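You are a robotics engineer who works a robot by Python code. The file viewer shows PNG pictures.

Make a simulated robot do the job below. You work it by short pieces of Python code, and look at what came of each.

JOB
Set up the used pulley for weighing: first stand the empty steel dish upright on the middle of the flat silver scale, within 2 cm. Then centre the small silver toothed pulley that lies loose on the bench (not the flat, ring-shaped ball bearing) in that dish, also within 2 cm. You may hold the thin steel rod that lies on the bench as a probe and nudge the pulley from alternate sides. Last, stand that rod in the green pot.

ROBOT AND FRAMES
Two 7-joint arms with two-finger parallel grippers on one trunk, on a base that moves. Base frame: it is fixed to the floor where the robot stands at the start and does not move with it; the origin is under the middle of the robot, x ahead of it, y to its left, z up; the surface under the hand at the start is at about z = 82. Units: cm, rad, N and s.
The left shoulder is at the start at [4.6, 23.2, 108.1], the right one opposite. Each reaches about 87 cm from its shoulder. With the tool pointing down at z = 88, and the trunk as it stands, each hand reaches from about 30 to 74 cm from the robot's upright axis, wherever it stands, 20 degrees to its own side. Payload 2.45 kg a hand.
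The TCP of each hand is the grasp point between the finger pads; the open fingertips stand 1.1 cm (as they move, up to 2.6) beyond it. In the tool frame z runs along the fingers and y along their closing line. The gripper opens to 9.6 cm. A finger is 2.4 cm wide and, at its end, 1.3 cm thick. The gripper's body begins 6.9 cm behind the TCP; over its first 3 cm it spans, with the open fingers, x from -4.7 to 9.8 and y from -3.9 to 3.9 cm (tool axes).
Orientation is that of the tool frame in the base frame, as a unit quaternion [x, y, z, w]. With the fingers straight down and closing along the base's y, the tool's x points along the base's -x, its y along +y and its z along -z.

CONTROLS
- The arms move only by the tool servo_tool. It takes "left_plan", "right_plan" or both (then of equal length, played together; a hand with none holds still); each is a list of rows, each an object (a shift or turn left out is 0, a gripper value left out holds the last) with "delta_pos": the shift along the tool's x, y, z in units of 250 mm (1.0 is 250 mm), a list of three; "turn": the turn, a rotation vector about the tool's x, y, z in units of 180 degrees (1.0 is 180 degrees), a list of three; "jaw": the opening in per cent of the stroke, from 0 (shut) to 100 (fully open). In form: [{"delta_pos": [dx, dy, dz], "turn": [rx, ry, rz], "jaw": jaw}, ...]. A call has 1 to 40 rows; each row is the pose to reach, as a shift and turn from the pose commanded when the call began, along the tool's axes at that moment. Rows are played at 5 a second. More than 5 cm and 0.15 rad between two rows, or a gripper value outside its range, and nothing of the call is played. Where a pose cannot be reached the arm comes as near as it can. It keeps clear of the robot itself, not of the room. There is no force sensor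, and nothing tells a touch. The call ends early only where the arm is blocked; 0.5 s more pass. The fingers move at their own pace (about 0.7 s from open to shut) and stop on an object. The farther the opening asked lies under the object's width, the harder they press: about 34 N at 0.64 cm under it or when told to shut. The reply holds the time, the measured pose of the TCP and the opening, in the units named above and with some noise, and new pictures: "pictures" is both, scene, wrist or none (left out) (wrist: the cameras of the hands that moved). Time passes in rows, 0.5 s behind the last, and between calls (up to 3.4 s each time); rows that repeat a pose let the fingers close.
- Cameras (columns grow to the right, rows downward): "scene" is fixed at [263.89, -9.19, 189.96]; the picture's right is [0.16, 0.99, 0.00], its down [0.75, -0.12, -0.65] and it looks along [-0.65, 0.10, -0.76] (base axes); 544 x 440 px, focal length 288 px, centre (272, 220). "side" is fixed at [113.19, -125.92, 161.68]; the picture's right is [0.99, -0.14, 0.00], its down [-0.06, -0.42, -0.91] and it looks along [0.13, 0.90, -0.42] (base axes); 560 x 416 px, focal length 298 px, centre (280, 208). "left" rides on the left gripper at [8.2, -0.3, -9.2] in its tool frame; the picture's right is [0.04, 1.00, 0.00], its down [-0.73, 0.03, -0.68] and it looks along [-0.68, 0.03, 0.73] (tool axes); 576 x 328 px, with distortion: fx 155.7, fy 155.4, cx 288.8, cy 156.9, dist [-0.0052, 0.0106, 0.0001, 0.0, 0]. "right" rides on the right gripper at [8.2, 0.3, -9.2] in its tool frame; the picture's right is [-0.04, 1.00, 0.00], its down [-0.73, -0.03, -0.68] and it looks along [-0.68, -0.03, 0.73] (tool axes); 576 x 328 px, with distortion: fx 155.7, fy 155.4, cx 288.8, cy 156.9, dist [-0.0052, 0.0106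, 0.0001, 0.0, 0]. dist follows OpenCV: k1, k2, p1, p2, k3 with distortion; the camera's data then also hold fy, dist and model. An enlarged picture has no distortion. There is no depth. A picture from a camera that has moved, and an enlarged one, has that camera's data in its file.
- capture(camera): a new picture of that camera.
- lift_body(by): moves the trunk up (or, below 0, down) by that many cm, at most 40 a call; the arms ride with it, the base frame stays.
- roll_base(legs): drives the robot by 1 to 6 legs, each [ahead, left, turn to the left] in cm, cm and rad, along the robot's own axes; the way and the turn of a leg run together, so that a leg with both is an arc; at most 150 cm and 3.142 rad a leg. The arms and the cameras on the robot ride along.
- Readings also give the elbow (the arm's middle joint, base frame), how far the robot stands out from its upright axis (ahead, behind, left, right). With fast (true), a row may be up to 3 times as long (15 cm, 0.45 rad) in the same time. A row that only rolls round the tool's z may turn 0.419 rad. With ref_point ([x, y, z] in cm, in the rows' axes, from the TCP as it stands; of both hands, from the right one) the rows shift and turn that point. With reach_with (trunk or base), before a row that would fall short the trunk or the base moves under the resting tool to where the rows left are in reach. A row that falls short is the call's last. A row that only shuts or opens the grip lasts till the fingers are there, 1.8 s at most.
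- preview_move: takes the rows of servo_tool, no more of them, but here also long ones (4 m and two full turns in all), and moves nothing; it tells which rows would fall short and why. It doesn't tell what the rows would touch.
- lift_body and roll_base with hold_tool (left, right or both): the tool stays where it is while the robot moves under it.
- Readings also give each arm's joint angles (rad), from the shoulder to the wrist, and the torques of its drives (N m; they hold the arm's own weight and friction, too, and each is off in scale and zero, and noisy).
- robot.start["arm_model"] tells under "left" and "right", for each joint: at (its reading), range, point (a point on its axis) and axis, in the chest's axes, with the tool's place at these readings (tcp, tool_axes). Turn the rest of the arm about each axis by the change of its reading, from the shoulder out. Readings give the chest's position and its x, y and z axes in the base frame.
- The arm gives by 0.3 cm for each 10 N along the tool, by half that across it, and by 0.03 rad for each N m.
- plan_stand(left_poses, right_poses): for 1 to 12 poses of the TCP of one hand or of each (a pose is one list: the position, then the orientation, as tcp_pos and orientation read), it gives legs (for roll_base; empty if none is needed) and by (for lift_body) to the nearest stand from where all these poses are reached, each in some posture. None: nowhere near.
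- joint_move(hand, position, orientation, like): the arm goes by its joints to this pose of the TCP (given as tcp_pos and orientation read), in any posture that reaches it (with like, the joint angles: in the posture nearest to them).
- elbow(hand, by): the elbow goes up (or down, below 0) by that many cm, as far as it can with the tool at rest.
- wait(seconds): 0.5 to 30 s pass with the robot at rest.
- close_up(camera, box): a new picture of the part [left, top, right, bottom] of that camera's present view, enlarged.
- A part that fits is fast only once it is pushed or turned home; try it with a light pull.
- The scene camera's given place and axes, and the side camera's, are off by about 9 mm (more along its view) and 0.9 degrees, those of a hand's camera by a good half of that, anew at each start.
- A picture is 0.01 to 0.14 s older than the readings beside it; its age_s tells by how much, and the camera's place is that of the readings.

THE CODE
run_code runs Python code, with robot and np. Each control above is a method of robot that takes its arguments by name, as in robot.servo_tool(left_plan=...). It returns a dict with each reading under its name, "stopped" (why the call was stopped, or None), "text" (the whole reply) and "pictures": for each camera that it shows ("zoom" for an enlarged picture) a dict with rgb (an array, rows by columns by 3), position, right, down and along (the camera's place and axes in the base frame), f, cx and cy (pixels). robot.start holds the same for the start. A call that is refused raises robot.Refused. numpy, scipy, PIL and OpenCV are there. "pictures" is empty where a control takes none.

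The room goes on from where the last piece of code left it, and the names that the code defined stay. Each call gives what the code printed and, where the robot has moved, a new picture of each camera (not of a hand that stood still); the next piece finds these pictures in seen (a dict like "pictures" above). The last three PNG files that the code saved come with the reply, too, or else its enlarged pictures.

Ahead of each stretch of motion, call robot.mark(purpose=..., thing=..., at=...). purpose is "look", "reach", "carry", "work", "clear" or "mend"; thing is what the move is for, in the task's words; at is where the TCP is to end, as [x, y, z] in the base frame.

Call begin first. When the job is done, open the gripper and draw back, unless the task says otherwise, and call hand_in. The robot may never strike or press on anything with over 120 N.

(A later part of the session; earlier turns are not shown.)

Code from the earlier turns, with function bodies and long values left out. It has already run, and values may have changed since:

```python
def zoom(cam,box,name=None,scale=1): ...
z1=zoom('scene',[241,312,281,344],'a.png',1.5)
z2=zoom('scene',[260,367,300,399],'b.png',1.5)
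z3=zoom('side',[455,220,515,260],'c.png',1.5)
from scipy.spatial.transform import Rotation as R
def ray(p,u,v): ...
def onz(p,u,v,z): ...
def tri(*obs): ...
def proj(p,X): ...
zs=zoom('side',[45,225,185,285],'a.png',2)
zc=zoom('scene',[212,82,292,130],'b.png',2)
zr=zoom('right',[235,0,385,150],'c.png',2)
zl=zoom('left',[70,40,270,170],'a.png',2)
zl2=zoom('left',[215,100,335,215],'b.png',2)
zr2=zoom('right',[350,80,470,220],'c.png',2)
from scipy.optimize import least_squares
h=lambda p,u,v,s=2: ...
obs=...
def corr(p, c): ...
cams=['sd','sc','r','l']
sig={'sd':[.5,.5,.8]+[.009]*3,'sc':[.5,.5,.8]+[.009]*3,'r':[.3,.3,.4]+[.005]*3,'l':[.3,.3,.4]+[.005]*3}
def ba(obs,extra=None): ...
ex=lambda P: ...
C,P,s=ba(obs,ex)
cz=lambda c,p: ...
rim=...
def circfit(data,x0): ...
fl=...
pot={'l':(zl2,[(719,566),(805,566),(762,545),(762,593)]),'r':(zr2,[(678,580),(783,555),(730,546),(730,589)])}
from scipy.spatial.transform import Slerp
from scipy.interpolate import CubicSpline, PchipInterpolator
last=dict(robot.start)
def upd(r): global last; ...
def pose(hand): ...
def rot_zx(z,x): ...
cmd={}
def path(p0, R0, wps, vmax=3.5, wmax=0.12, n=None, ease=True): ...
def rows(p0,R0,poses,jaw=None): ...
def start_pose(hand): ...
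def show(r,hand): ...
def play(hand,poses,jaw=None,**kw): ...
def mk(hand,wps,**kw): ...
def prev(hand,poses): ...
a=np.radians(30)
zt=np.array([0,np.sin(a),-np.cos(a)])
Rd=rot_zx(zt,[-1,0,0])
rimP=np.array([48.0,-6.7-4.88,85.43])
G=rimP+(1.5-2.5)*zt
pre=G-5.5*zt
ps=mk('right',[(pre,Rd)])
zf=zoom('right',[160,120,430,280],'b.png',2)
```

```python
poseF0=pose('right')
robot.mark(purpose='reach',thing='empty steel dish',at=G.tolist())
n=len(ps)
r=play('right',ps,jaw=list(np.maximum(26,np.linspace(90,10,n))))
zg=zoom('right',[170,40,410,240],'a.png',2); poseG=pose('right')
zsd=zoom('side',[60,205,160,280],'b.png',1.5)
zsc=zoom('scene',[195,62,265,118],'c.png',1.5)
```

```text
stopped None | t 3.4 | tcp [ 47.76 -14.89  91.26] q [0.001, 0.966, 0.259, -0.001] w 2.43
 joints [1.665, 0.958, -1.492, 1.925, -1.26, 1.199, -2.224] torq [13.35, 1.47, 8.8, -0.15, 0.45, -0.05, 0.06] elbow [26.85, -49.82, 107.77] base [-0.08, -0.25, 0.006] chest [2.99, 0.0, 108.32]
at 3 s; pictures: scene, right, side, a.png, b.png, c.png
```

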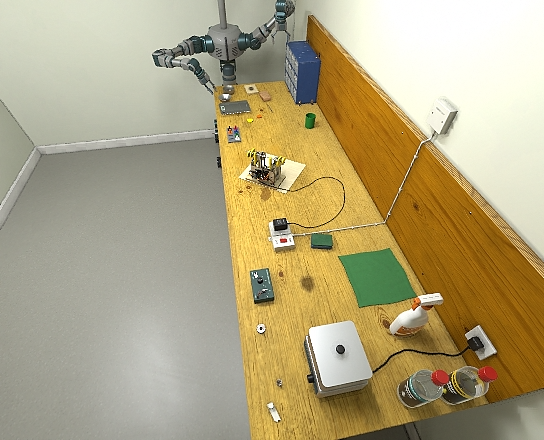

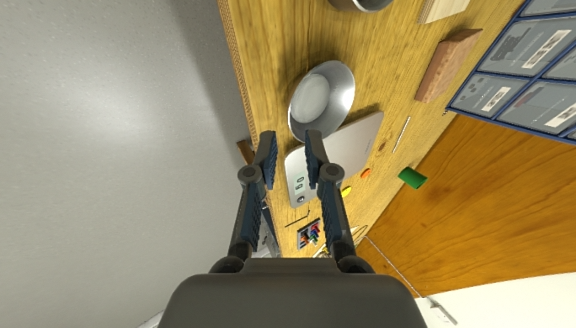

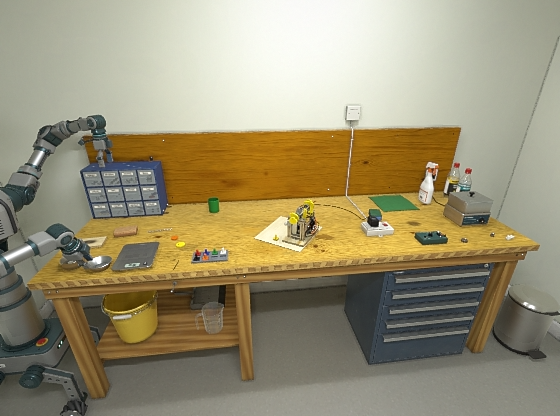

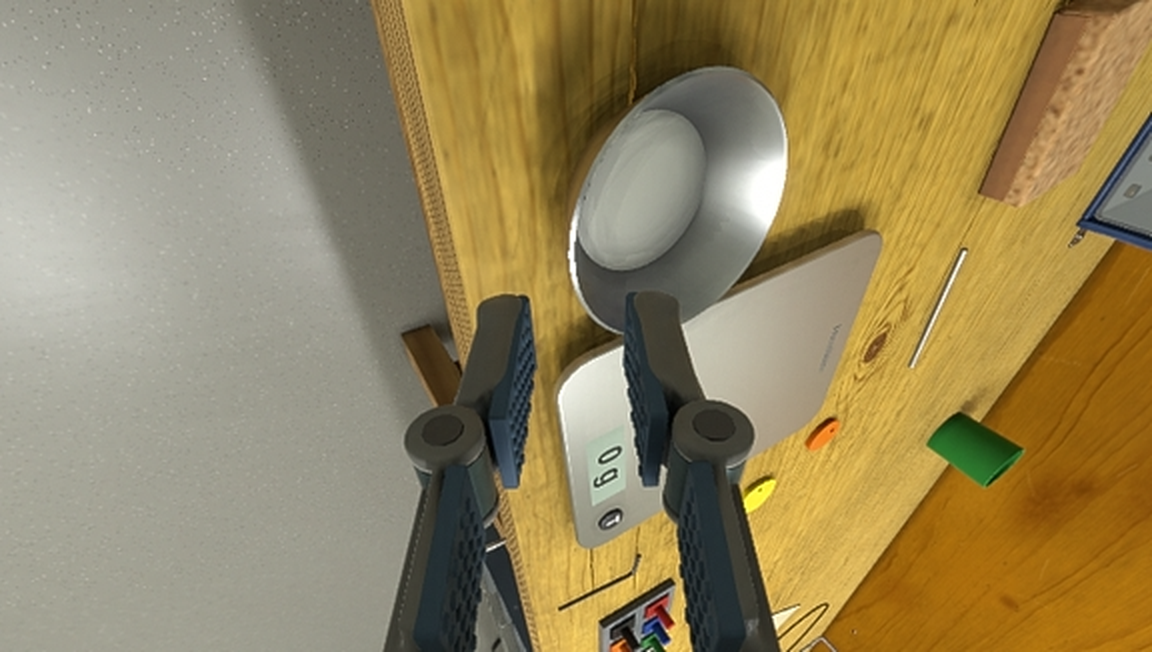

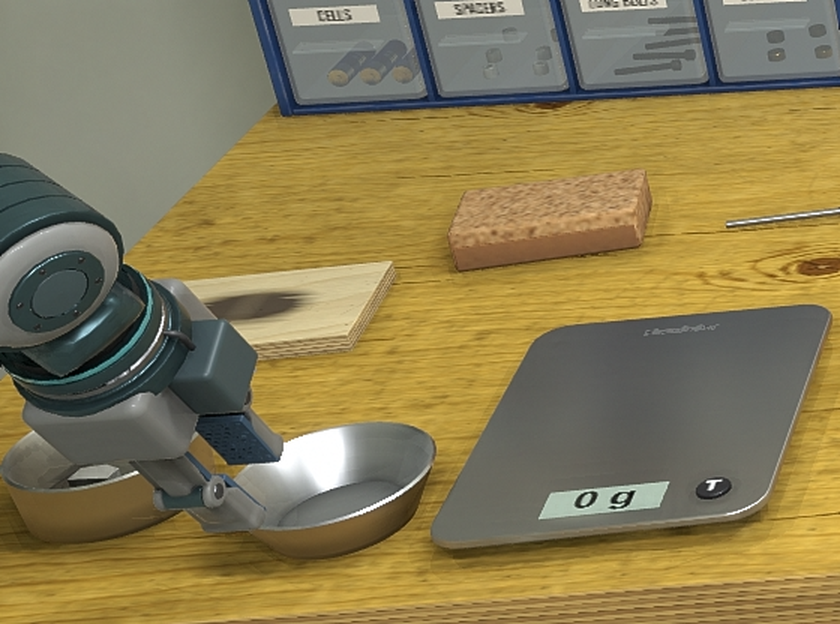

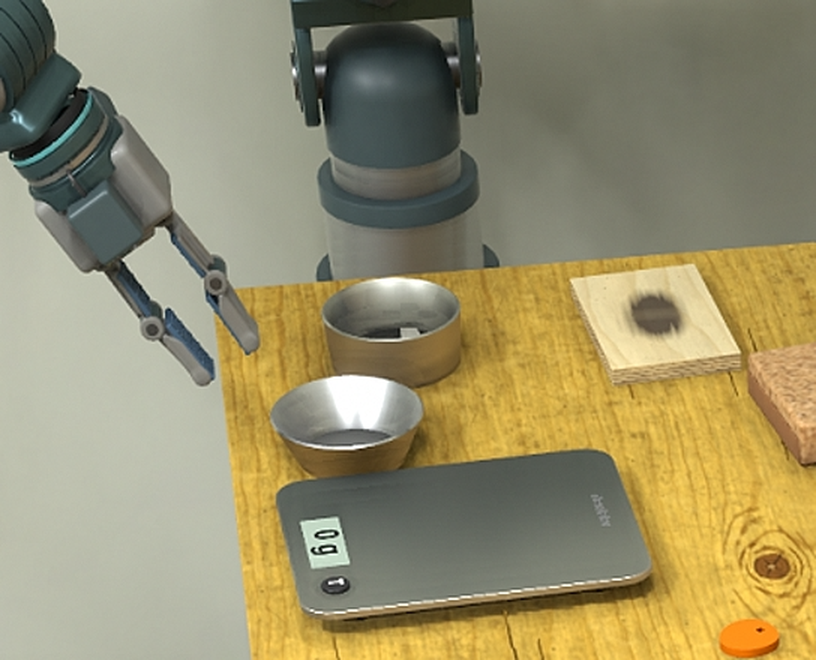

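```python
for k,(u,v) in dict(knot=(877,347),rodA=(964,249),rodB=(912,367),tare=(610,518),d2=(593,507),d3=(625,492),d1=(588,443),d4=(622,426),orange=(827,431),yellow=(759,490)).items():
    print(k,proj(cz('r',zg),P[k])*2,(u,v))
    obs[k].append(('r',)+h(zg,u,v))
def totool(p,ps):
    p0,R0=ps; q=dict(p); q['position']=R0.inv().apply(np.array(p['position'])-p0)
    for k in('right','down','along'): q[k]=R0.inv().apply(np.array(p[k],float))
    return q
tf=totool(zf,poseF0); tg=totool(zg,poseG); print(tf['position'],tg['position'])
def ony(p,u,v,y):
    o,d=ray(p,u,v); return o+d*(y-o[1])/d[1]
def onx(p,u,v,x):
    o,d=ray(p,u,v); return o+d*(x-o[0])/d[0]
for cc in (np.zeros(6),C['r']):
    for (u,v,y) in [(301,95,-4.8),(824,81,4.8),(335,183,-4.8),(793,176,4.8),(260,365,-4.8),(876,359,4.8)]: print(ony(corr(tf,cc),u/2,v/2,y),end=' ')
    print()
    for (u,v,x) in [(529,297,1.1),(627,294,1.1),(537,355,-1.1),(623,352,-1.1),(518,485,-1.2),(645,483,-1.2)]: print(onx(corr(tg,cc),u/2,v/2,x),end=' ')
    print()
C,P,s=ba(obs,ex)
print(s.cost)
for c in C: print(c,C[c][:3],np.degrees(C[c][3:]))
for k in P: print(k,P[k])
def circfit2(data,x0):
    def f(x):
        res=[]
        for c,p,pts in data:
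            for u,v in pts:
                X=onz(cz(c,p),u/2,v/2,x[2]); res.append(np.hypot(*(X[:2]-x[:2]))-x[3])
        return res
    s=least_squares(f,x0,loss='soft_l1',f_scale=.1); return s.x,np.std(s.fun)
rim2=[(c,p,pts) for c,(p,pts) in rim.items()]+[('r',zg,[(568,255),(722,66),(788,150),(600,324),(740,276),(615,122),(582,186)])]
print(circfit2(rim2,[48,-7,85,5])); print(circfit2([rim2[2],rim2[4]],[48,-7,85,5]))
```

```text
knot [876.56 349.05] (877, 347)
rodA [965.35 250.81] (964, 249)
rodB [911.56 367.56] (912, 367)
tare [613.74 519.48] (610, 518)
d2 [594.2  505.31] (593, 507)
d3 [627.11 487.26] (625, 492)
d1 [589.39 442.19] (588, 443)
d4 [626.9  423.99] (622, 426)
orange [832.68 431.53] (827, 431)
yellow [761.12 490.24] (759, 490)
[ 8.2   0.28 -9.22] [ 8.18  0.29 -9.24]
[ 0.94 -4.8   0.45] [ 1.37  4.8  -0.22] [-1.47 -4.8   0.45] [-1.04  4.8  -0.16] [-1.11 -4.8  -4.02] [-0.73  4.8  -4.35] 
[ 1.1  -1.07  1.62] [1.1  1.4  1.61] [-1.1  -1.08  1.98] [-1.1   1.39  1.99] [-1.2  -1.29 -2.46] [-1.2   1.55 -2.48] 
[ 1.35 -4.8   0.33] [1.34 4.8  0.42] [-1.01 -4.8   0.36] [-1.14  4.8   0.45] [-0.72 -4.8  -3.93] [-0.76  4.8  -3.92] 
[ 1.1  -1.3   2.15] [1.1  1.24 2.19] [-1.1  -1.28  2.45] [-1.1   1.24  2.51] [-1.2  -1.46 -2.08] [-1.2   1.44 -2.07] 
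27.49680207436484
sd [ 0.15  0.13 -0.13] [ 0.46 -0.91 -0.48]
sc [-0.02 -0.11  0.  ] [-0.17  0.78  0.73]
r [-0.14 -0.58  0.11] [-0.1  -0.1  -0.62]
l [0.22 0.22 0.06] [ 0.14 -0.06 -0.27]
knot [66.77 18.26 82.35]
rodA [59.45 24.22 82.55]
rodB [72.25 26.07 82.58]
tare [67.79 -9.01 84.2 ]
d1 [ 59.46 -10.58  84.08]
d2 [ 65.42 -10.33  84.07]
d3 [65.31 -7.99 84.08]
d4 [59.4  -8.3  84.08]
orange [75.35 16.17 82.87]
yellow [78.86  8.29 82.87]
pot [93.89 47.69 90.27]
pulley [243.57  -2.89  83.81]
bearing [224.85  -6.12  83.25]
(array([47.92, -6.75, 85.21,  4.97]), np.float64(0.10053720346603075))
(array([47.91, -6.76, 85.16,  4.97]), np.float64(0.08802326253657117))
at 3 s; pictures: none, as the robot has not moved
```

```python
cmd.clear()
rimP=np.array([47.92,-6.75-4.9,85.2]); G=rimP+(1.5-2.5)*zt
ps=mk('right',[(G,Rd)],n=5)
r=play('right',ps+[ps[-1]]*2,jaw=[26,24,22,20,20,10,0])
zg2=zoom('right',[170,20,410,220],'a.png',2); poseG2=pose('right')
zsd=zoom('side',[60,215,160,290],'b.png',1.5)
zsc=zoom('scene',[200,72,260,120],'c.png',1.5)
```

```text
stopped None | t 5.7 | tcp [ 47.98 -12.37  85.99] q [-0.003, 0.966, 0.258, 0.0] w 0.01
 joints [1.576, 0.892, -1.531, 1.909, -1.361, 1.107, -2.206] torq [14.07, 1.06, 8.67, 0.0, 0.41, -0.11, -0.04] elbow [28.33, -48.31, 105.57] base [-0.08, -0.25, 0.006] chest [3.0, 0.01, 108.32]
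at 6 s; pictures: scene, right, side, a.png, b.png, c.png
```

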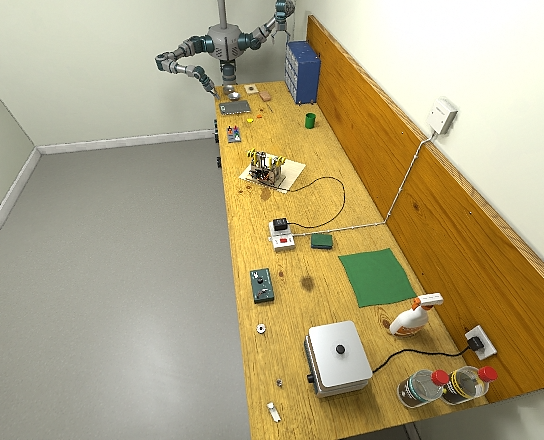

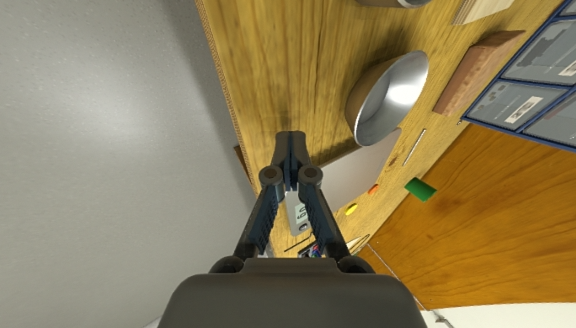

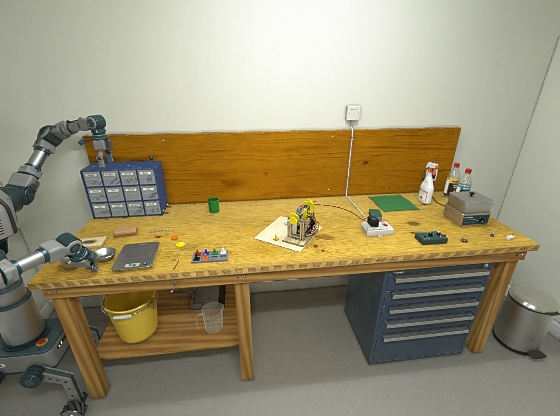

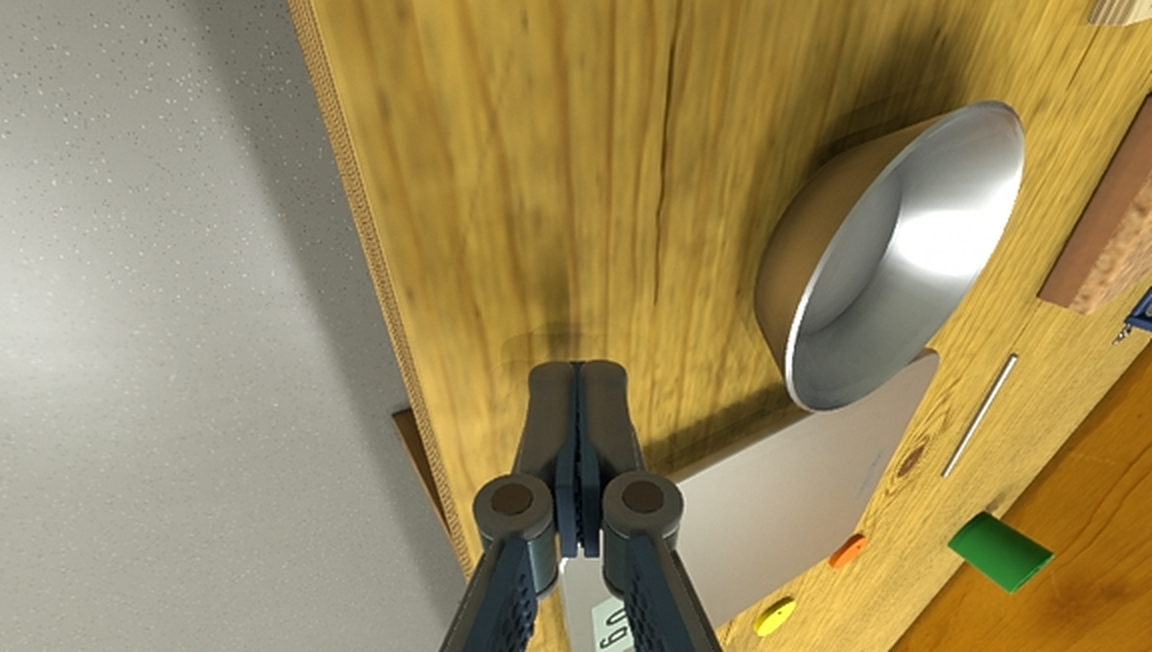

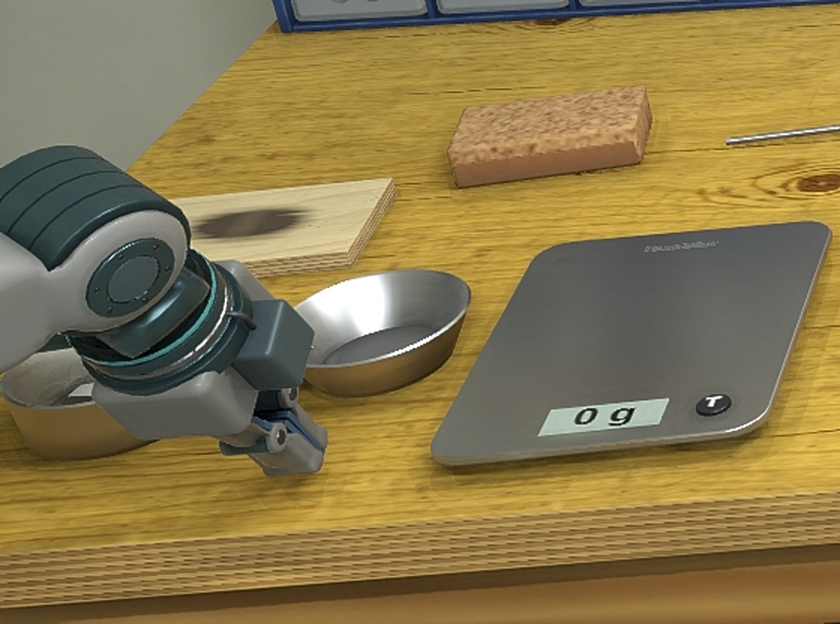

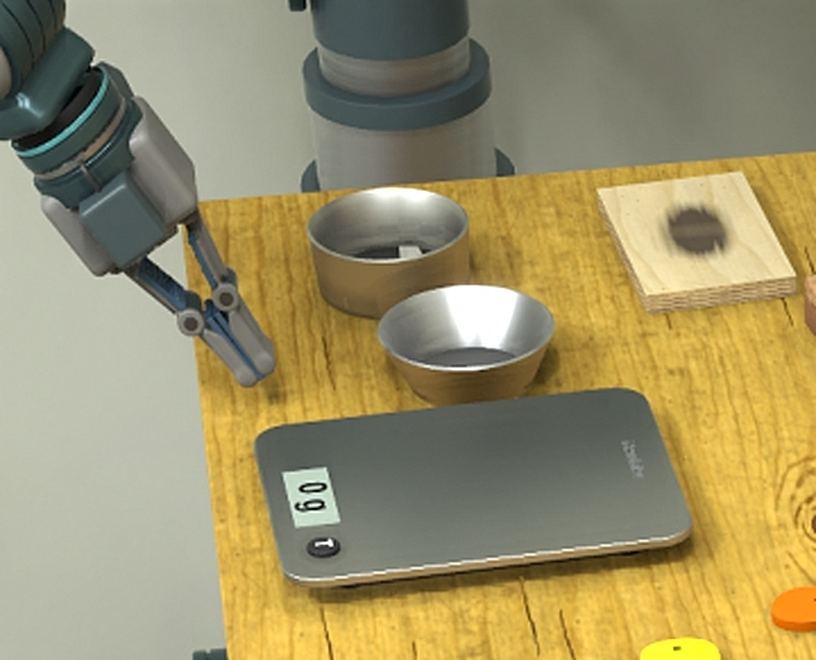

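```python
for k,(u,v) in dict(knot=(911,460),rodA=(1015,356),rodB=(945,475)).items():
    print(k,proj(cz('r',zg2),P[k])*2,(u,v))
k=2/1.5
rim3=[('r',zg2,[(785,368),(822,411),(1024,148),(990,100),(870,190),(805,290),(940,117),(990,262),(905,366)]),
('sc',zsc,[(u*k,v*k) for u,v in [(378,330),(555,325),(466,285),(466,370)]]),
('sd',zsd,[(u*k,v*k) for u,v in [(471,290),(415,269),(340,365),(420,343),(330,287)]])]
print(circfit2(rim3,[48,0,85,5])); print(circfit2(rim3[:1],[48,0,85.2,5]))
pts=np.array([onz(cz('r',zg2),u/2,v/2,85.2) for u,v in rim3[0][2]])
print(least_squares(lambda x:np.hypot(*(pts[:,:2]-x[:2]).T)-x[2],[48,0,5]).x)
print('tip',tri((cz('sc',zsc),260/1.5,380/1.5),(cz('sd',zsd),322/1.5,455/1.5)))
t2=corr(totool(zg2,poseG2),C['r']); print('closed tip in tool',onx(t2,577/2,362/2,1.1))
print(pose('right')[0]+pose('right')[1].apply([-1.2,0,2.5]))
zz=zoom('right',[320,30,450,160],'a.png',2)
zl3=zoom('left',[70,20,270,150],'b.png',2)
```

```text
knot [911.96 463.72] (911, 460)
rodA [1015.59  358.19] (1015, 356)
rodB [944.77 477.46] (945, 475)
(array([47.03,  0.64, 85.19,  5.01]), np.float64(0.1203984871668389))
(array([ 39.42, -16.52,  93.69,   0.  ]), np.float64(2.739605498303666e-07))
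[47.04  0.51  5.02]
tip (array([ 49.06, -11.18,  84.18]), [0.06, 0.06])
closed tip in tool [1.1  0.1  2.61]
[ 49.18 -11.12  83.82]
at 6 s; pictures: a.png, b.png
```

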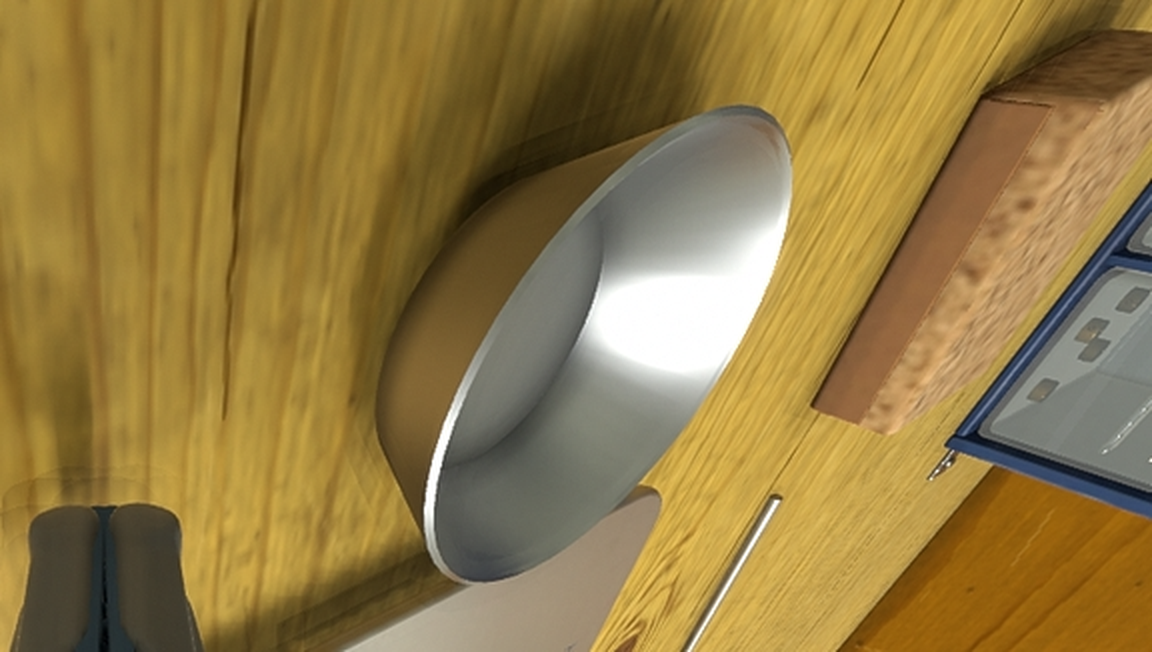

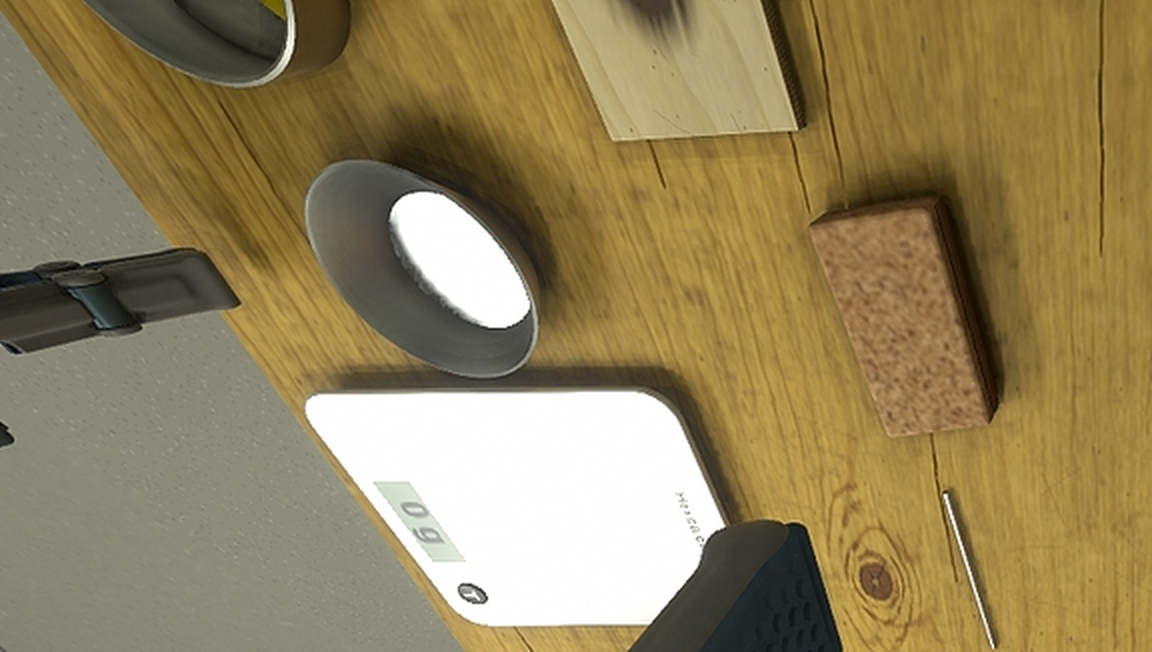

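```python
for u,v in [(378,415),(385,360),(400,312),(450,232),(490,198)]:
    X=onz(cz('r',zz),u/2,v/2,82.35); print(X,np.hypot(X[0]-47.03,X[1]-.57))
cmd['right']=(G,Rd)
rimP=np.array([47.03,0.57-4.92,85.2]); G=rimP+(1.8-2.5)*zt
p0=cmd['right'][0]
robot.mark(purpose='mend',thing='empty steel dish',at=G.tolist())
ps=mk('right',[(p0+[-0.4,2.0,2.6],Rd),(G-3.6*zt+[0,-0.3,0],Rd),(G-2.4*zt,Rd),(G,Rd)],vmax=1.6)
print(len(ps)); print(np.array([p for p,_ in ps])+2.5*zt)
r=play('right',ps,jaw=24)
zg3=zoom('right',[200,40,400,200],'a.png',2); poseG3=pose('right')
zsd=zoom('side',[70,220,150,280],'b.png',1.5)
zsc=zoom('scene',[205,75,255,115],'c.png',1.5)
```

```text
[47.97 -2.97 82.35] 3.6626549446544274
[46.64 -3.16 82.35] 3.7484139686925317
[45.64 -3.04 82.35] 3.8665486757938714
[44.25 -2.13 82.35] 3.870662971233309
[43.78 -1.2  82.35] 3.701865126922362
10
[[ 47.88 -10.75  84.3 ]
 [ 47.77 -10.26  85.27]
 [ 47.61  -9.42  86.26]
 [ 47.42  -8.38  86.58]
 [ 47.18  -6.97  86.71]
 [ 47.03  -5.66  86.76]
 [ 47.03  -4.76  85.88]
 [ 47.03  -4.04  84.78]
 [ 47.03  -3.6   83.96]
 [ 47.03  -3.45  83.64]]
stopped None | t 8.2 | tcp [46.95 -4.79 85.85] q [-0.002, 0.966, 0.257, -0.002] w 2.3
 joints [1.583, 0.719, -1.559, 1.915, -1.457, 1.058, -2.009] torq [14.2, 0.82, 9.02, 0.12, 0.32, -0.25, -0.04] elbow [32.25, -43.65, 105.17] base [-0.08, -0.25, 0.006] chest [2.91, 0.01, 108.37]
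at 8 s; pictures: scene, right, side, a.png, b.png, c.png
```

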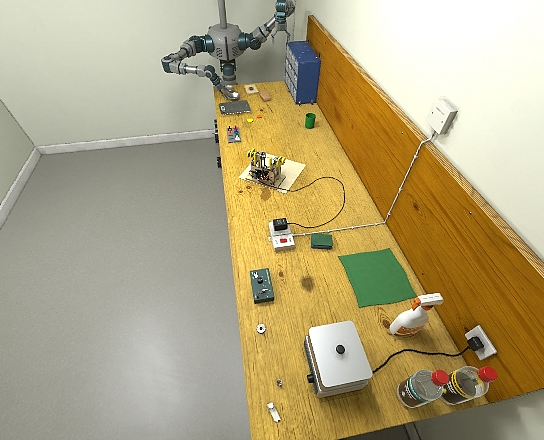

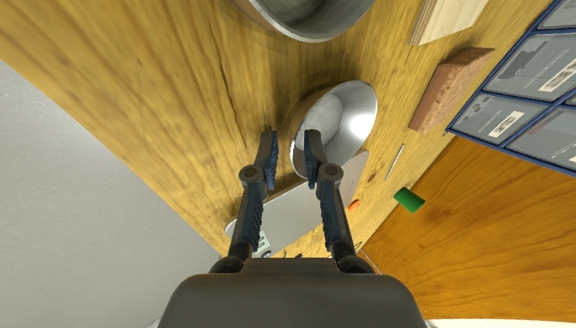

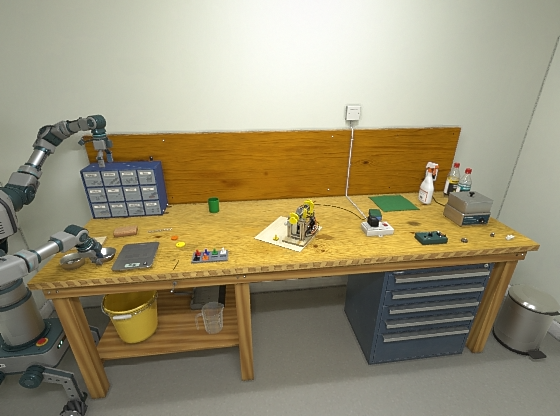

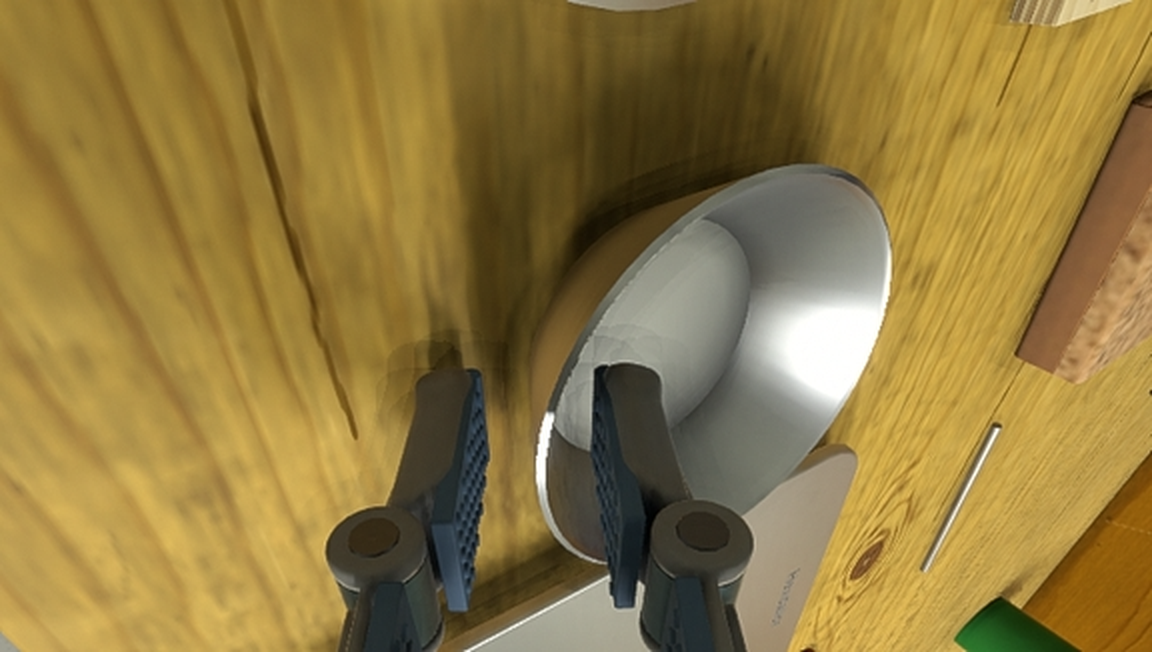

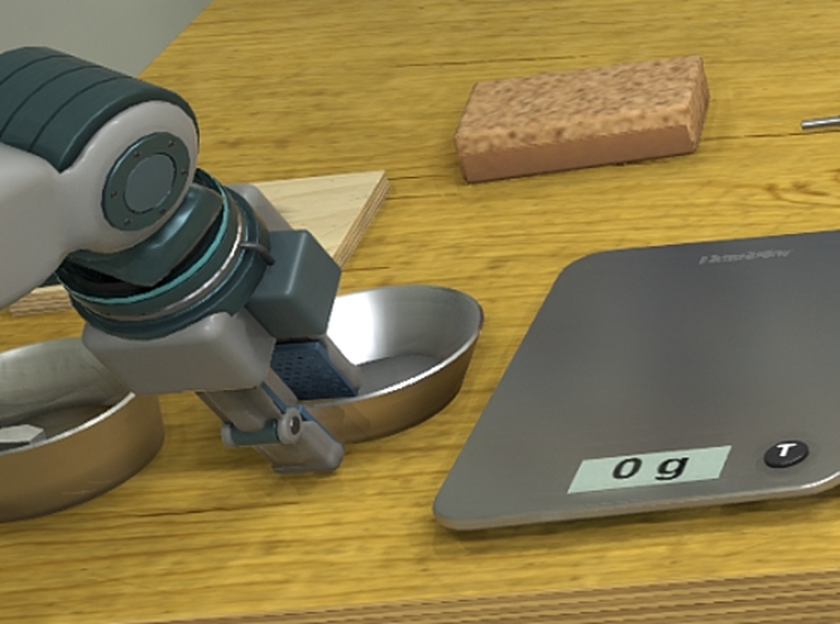

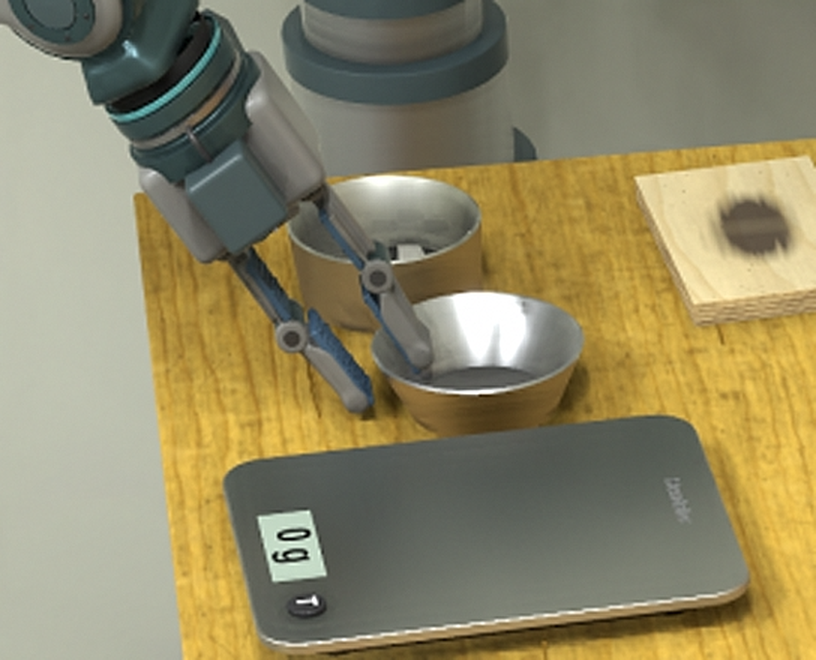

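```python
r=play('right',[(G,Rd)],jaw=7)
zg4=zoom('right',[230,60,390,190],'a.png',2); poseG4=pose('right')
zsd=zoom('side',[70,220,150,280],'b.png',1.5)
zsc=zoom('scene',[205,75,255,115],'c.png',1.5)
```

```text
stopped None | t 8.7 | tcp [46.99 -4.68 85.85] q [-0.002, 0.966, 0.257, -0.003] w 0.61
 joints [1.585, 0.719, -1.559, 1.915, -1.457, 1.059, -2.009] torq [14.24, 0.96, 8.65, 0.81, 0.25, -0.24, 0.0] elbow [32.49, -43.63, 105.07] base [-0.08, -0.25, 0.006] chest [2.92, 0.02, 108.37]
at 9 s; pictures: scene, right, side, a.png, b.png, c.png
```

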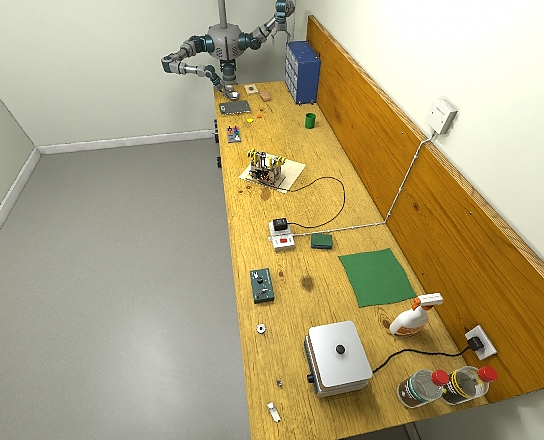

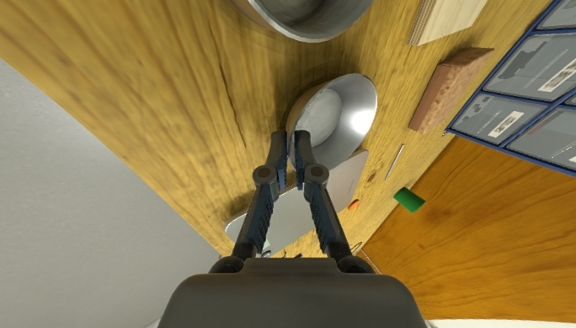

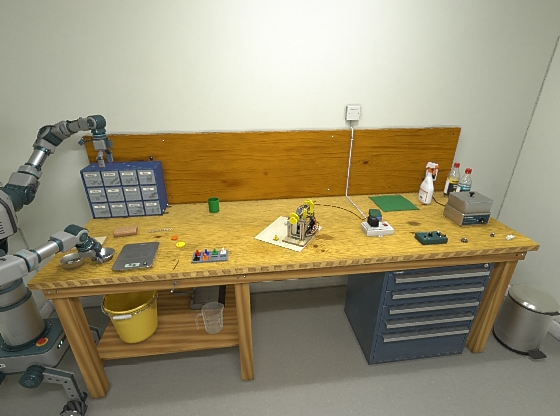

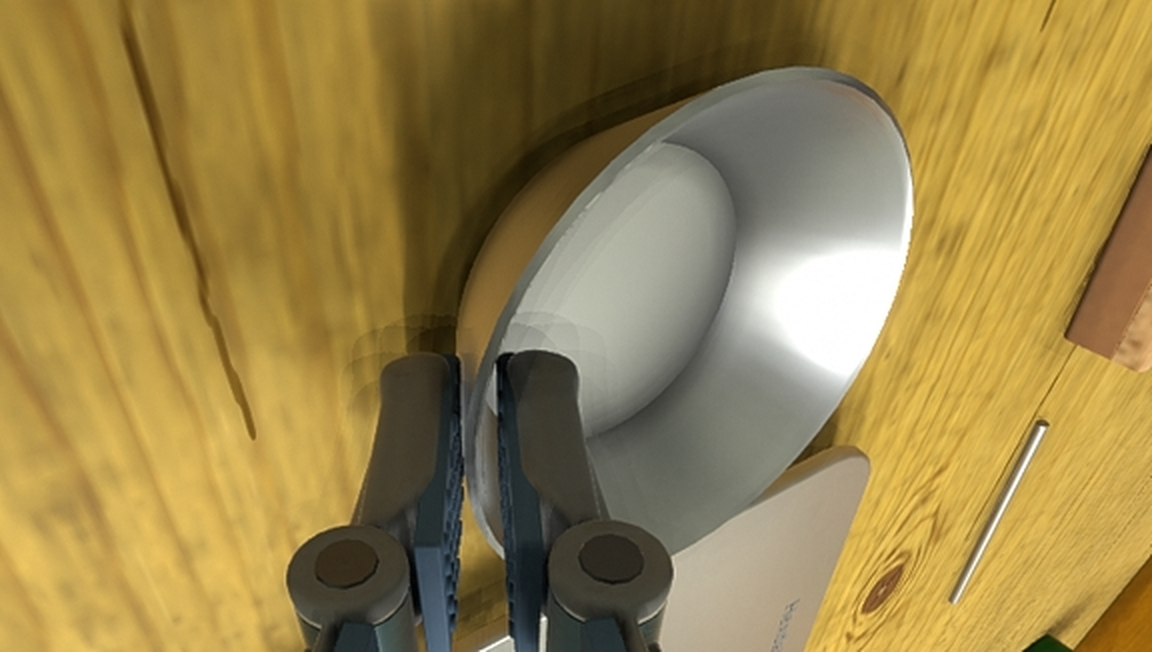

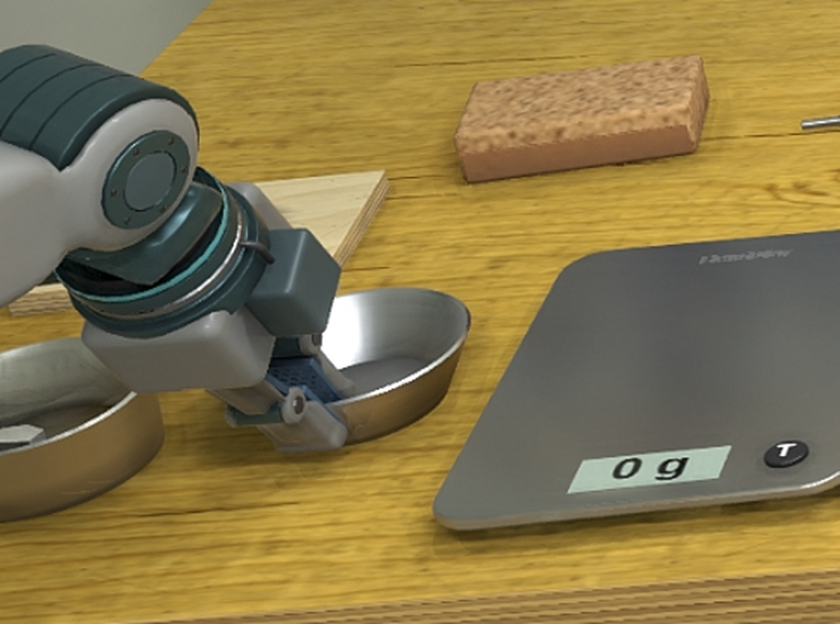

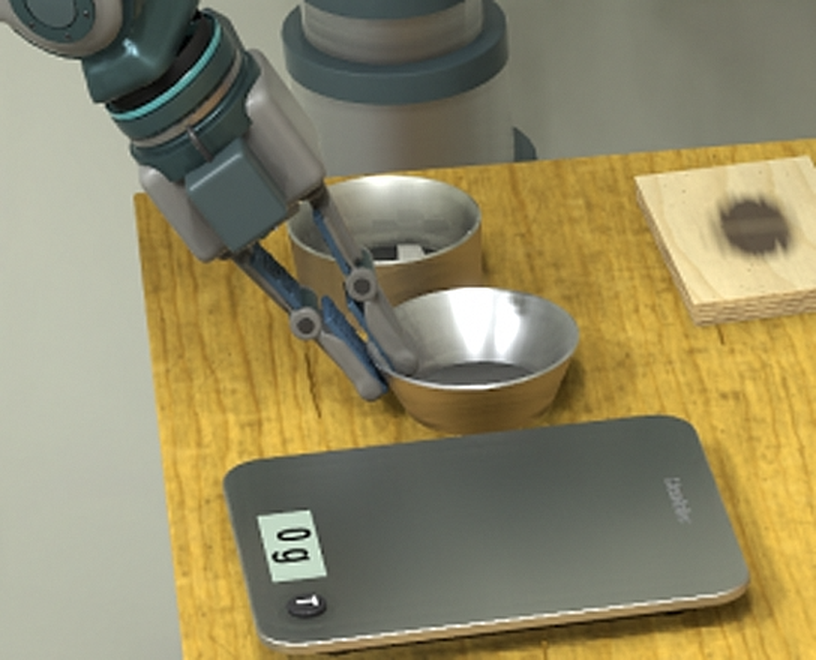

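```python
def circ3(data,x0,rad=None):
    def f(x):
        nrm=R.from_rotvec([x[3],x[4],0]).apply([0,0,1]);res=[]
        for p,pts in data:
            for u,v in pts:
                o,d=ray(p,u,v); t=((x[:3]-o)@nrm)/(d@nrm); X=o+d*t
                res.append(np.linalg.norm(X-x[:3])-(rad or x[5]))
        return res
    s=least_squares(f,x0,loss='soft_l1',f_scale=.1); return s.x[:3],np.degrees(s.x[3:5]),s.x[5],np.std(s.fun)
d4=[(cz('r',zg4),np.array([(466,460),(497,548),(800,67),(914,200),(700,96),(600,175),(520,280),(870,350),(770,485),(700,540),(885,105)])/2)]
d3=[(cz('r',zg3),np.array([(535,462),(590,560),(810,164),(892,265),(740,180),(640,250),(575,350),(860,385),(790,475),(865,185)])/2)]
print(circ3(d3,[47,.5,85.2,0,0,5],5.0)); print(circ3(d4,[47,.5,85.2,0,0,5],5.0))
zf4=zoom('right',[262,120,322,200],'a.png',2)
zl4=zoom('left',[90,50,170,120],'b.png',2)
```

```text
(array([47.23,  0.54, 85.15]), array([ 0.92, -0.52]), np.float64(5.0), np.float64(0.06127730430199712))
(array([46.66,  0.43, 85.15]), array([ 0.15, -0.42]), np.float64(5.0), np.float64(0.012269041365202807))
at 9 s; pictures: a.png, b.png
```

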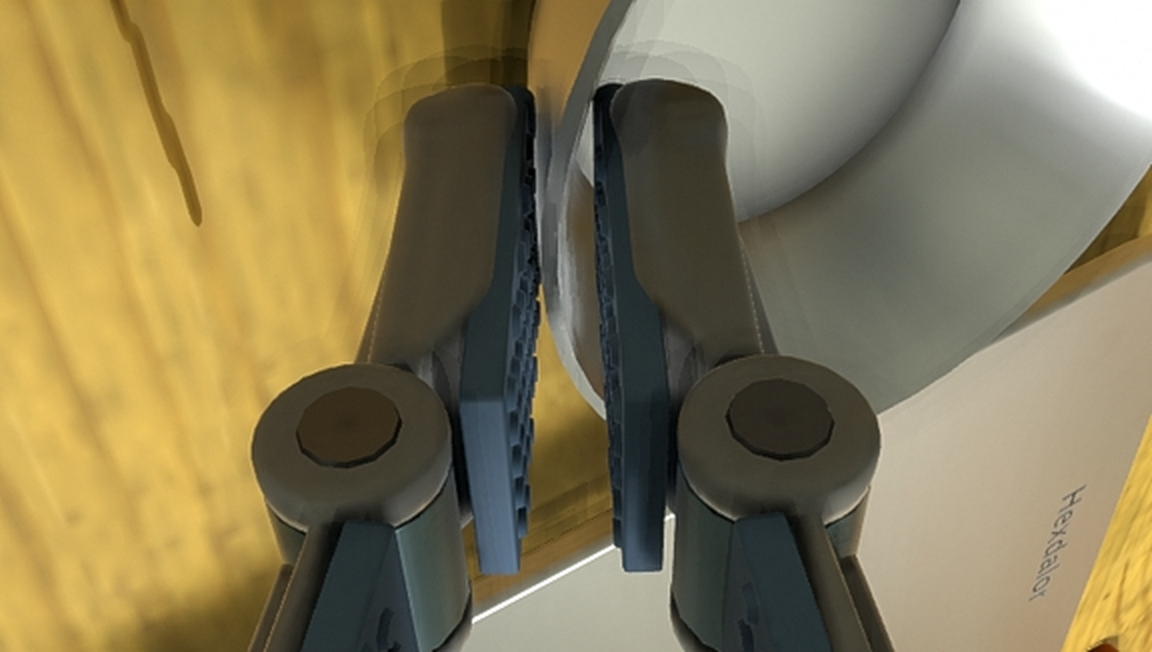

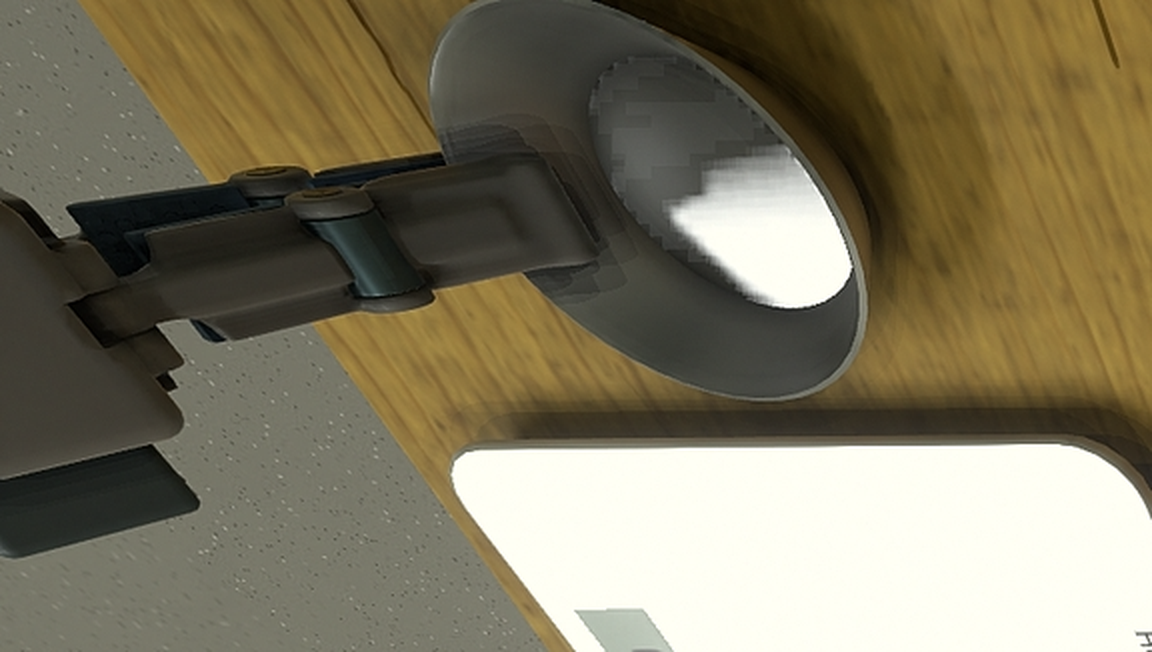

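```python
scaleC=np.array([61.85,-0.72]); 
robot.mark(purpose='carry',thing='empty steel dish',at=[62.1,-5.8,87.6])
r=play('right',mk('right',[(G+[0,0,1.2],Rd)],n=3))
zg5=zoom('right',[230,60,390,190],'a.png',2); poseG5=pose('right')
zsd=zoom('side',[70,220,150,280],'b.png',1.5)
zsc=zoom('scene',[205,75,255,115],'c.png',1.5)
```

```text
stopped None | t 9.7 | tcp [47.11 -4.85 87.11] q [-0.002, 0.966, 0.257, -0.002] w 0.61
 joints [1.602, 0.719, -1.543, 1.916, -1.438, 1.08, -2.004] torq [15.43, 1.02, 8.75, 0.27, 0.33, -0.17, -0.04] elbow [32.37, -43.41, 105.53] base [-0.08, -0.25, 0.006] chest [2.91, 0.02, 108.37]
at 10 s; pictures: scene, right, side, a.png, b.png, c.png
```

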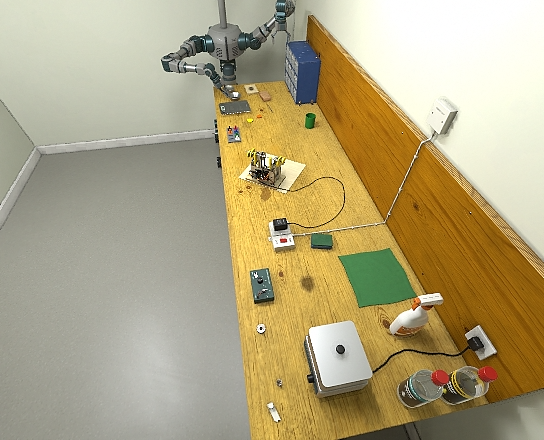

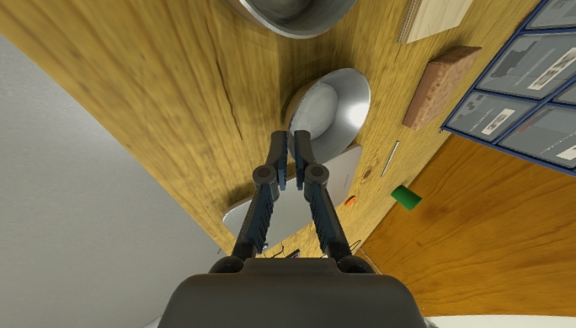

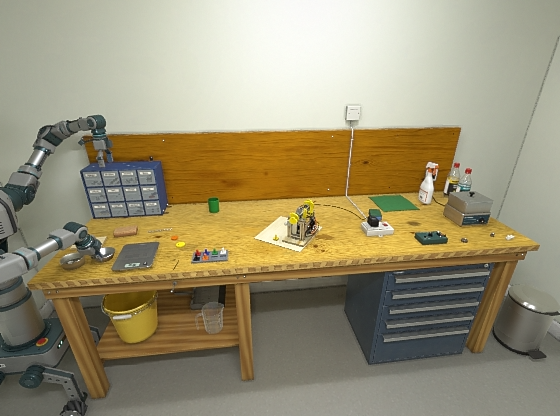

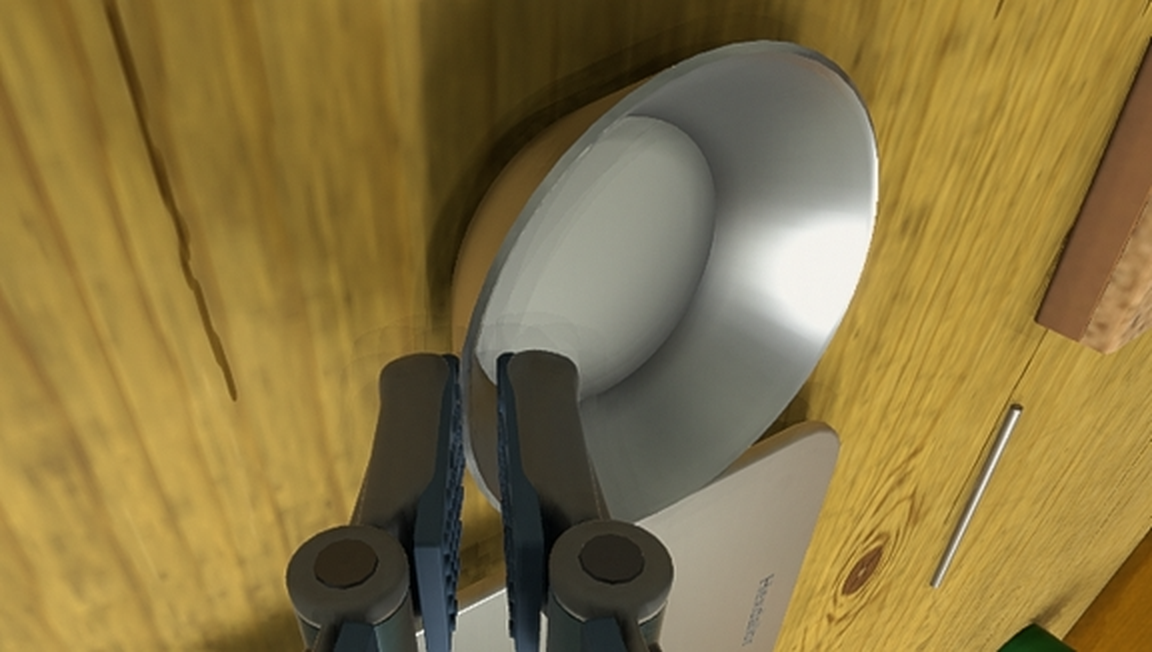

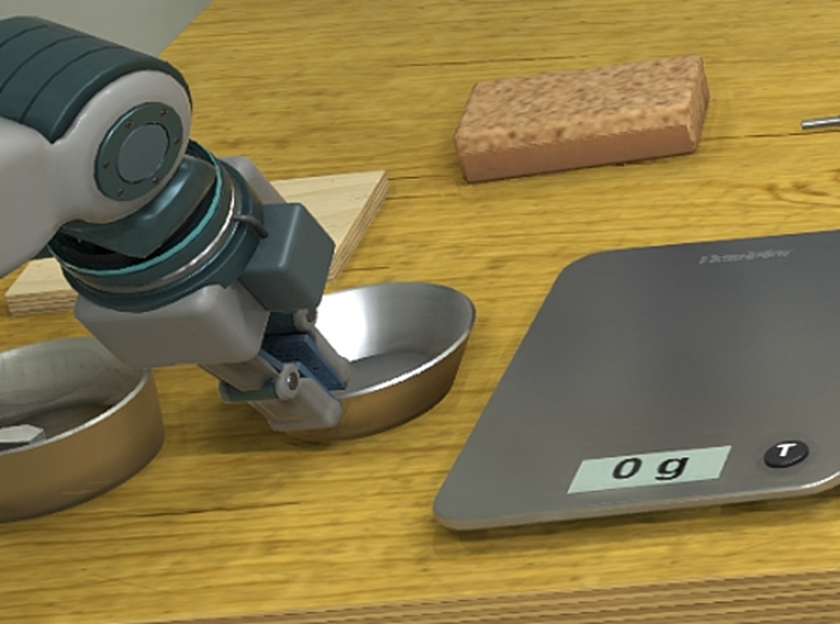

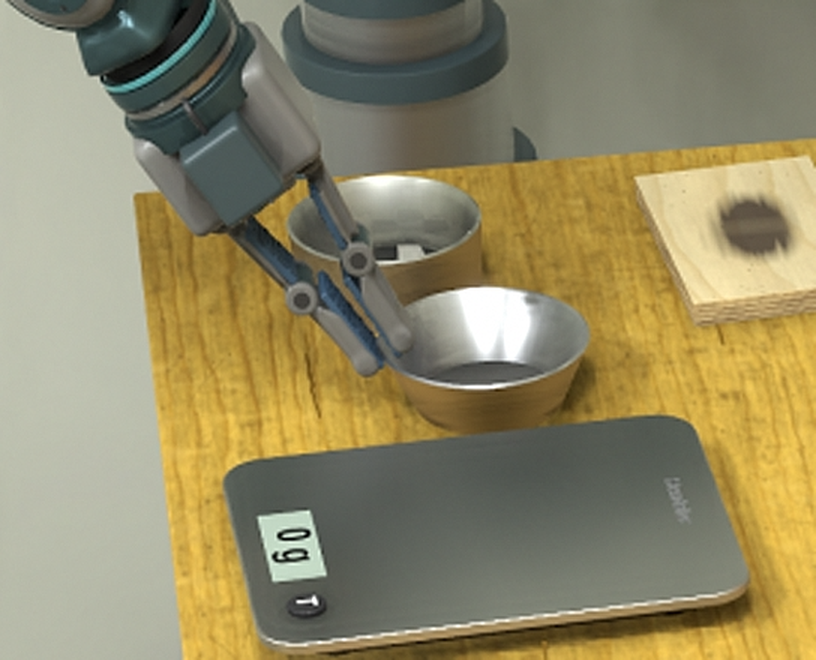

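```python
zg5b=zoom('right',[275,55,385,175],'a.png',2)
zl5=zoom('left',[100,45,180,125],'b.png',2)
d5=[(cz('r',zg5),np.array([(462,410),(496,512),(770,41),(879,185),(670,66),(580,140),(500,250),(835,330),(740,460),(660,513),(850,75)])/2)]
print(circ3(d5,[47,.5,85.2,0,0,5],5.0))
c5=circ3(d5,[47,.5,85.2,0,0,5],5.0)[0]
for z in (82.45,82.6,82.8):
    print(z,[round(float(np.hypot(*(onz(cz('r',zg5),u/2,v/2,z)[:2]-c5[:2]))),2) for u,v in [(640,116),(690,140),(715,200),(700,280),(650,355),(590,394)]])
for z in (82.3,82.45,82.6):
    print(z,[round(float(np.hypot(*(onz(cz('r',zg5),u/2,v/2,z)[:2]-c5[:2]))),2) for u,v in [(452,300),(460,250),(490,190),(530,143)]])
```

```text
(array([46.67,  0.81, 85.17]), array([-0.7 , -0.79]), np.float64(5.0), np.float64(0.04126148625048084))
82.45 [3.22, 3.16, 3.16, 3.14, 3.15, 3.12]
82.6 [3.26, 3.12, 3.04, 2.96, 2.97, 2.99]
82.8 [3.32, 3.09, 2.89, 2.71, 2.71, 2.81]
82.3 [3.58, 3.62, 3.59, 3.58]
82.45 [3.67, 3.72, 3.7, 3.68]
82.6 [3.76, 3.83, 3.81, 3.78]
at 10 s; pictures: a.png, b.png
```

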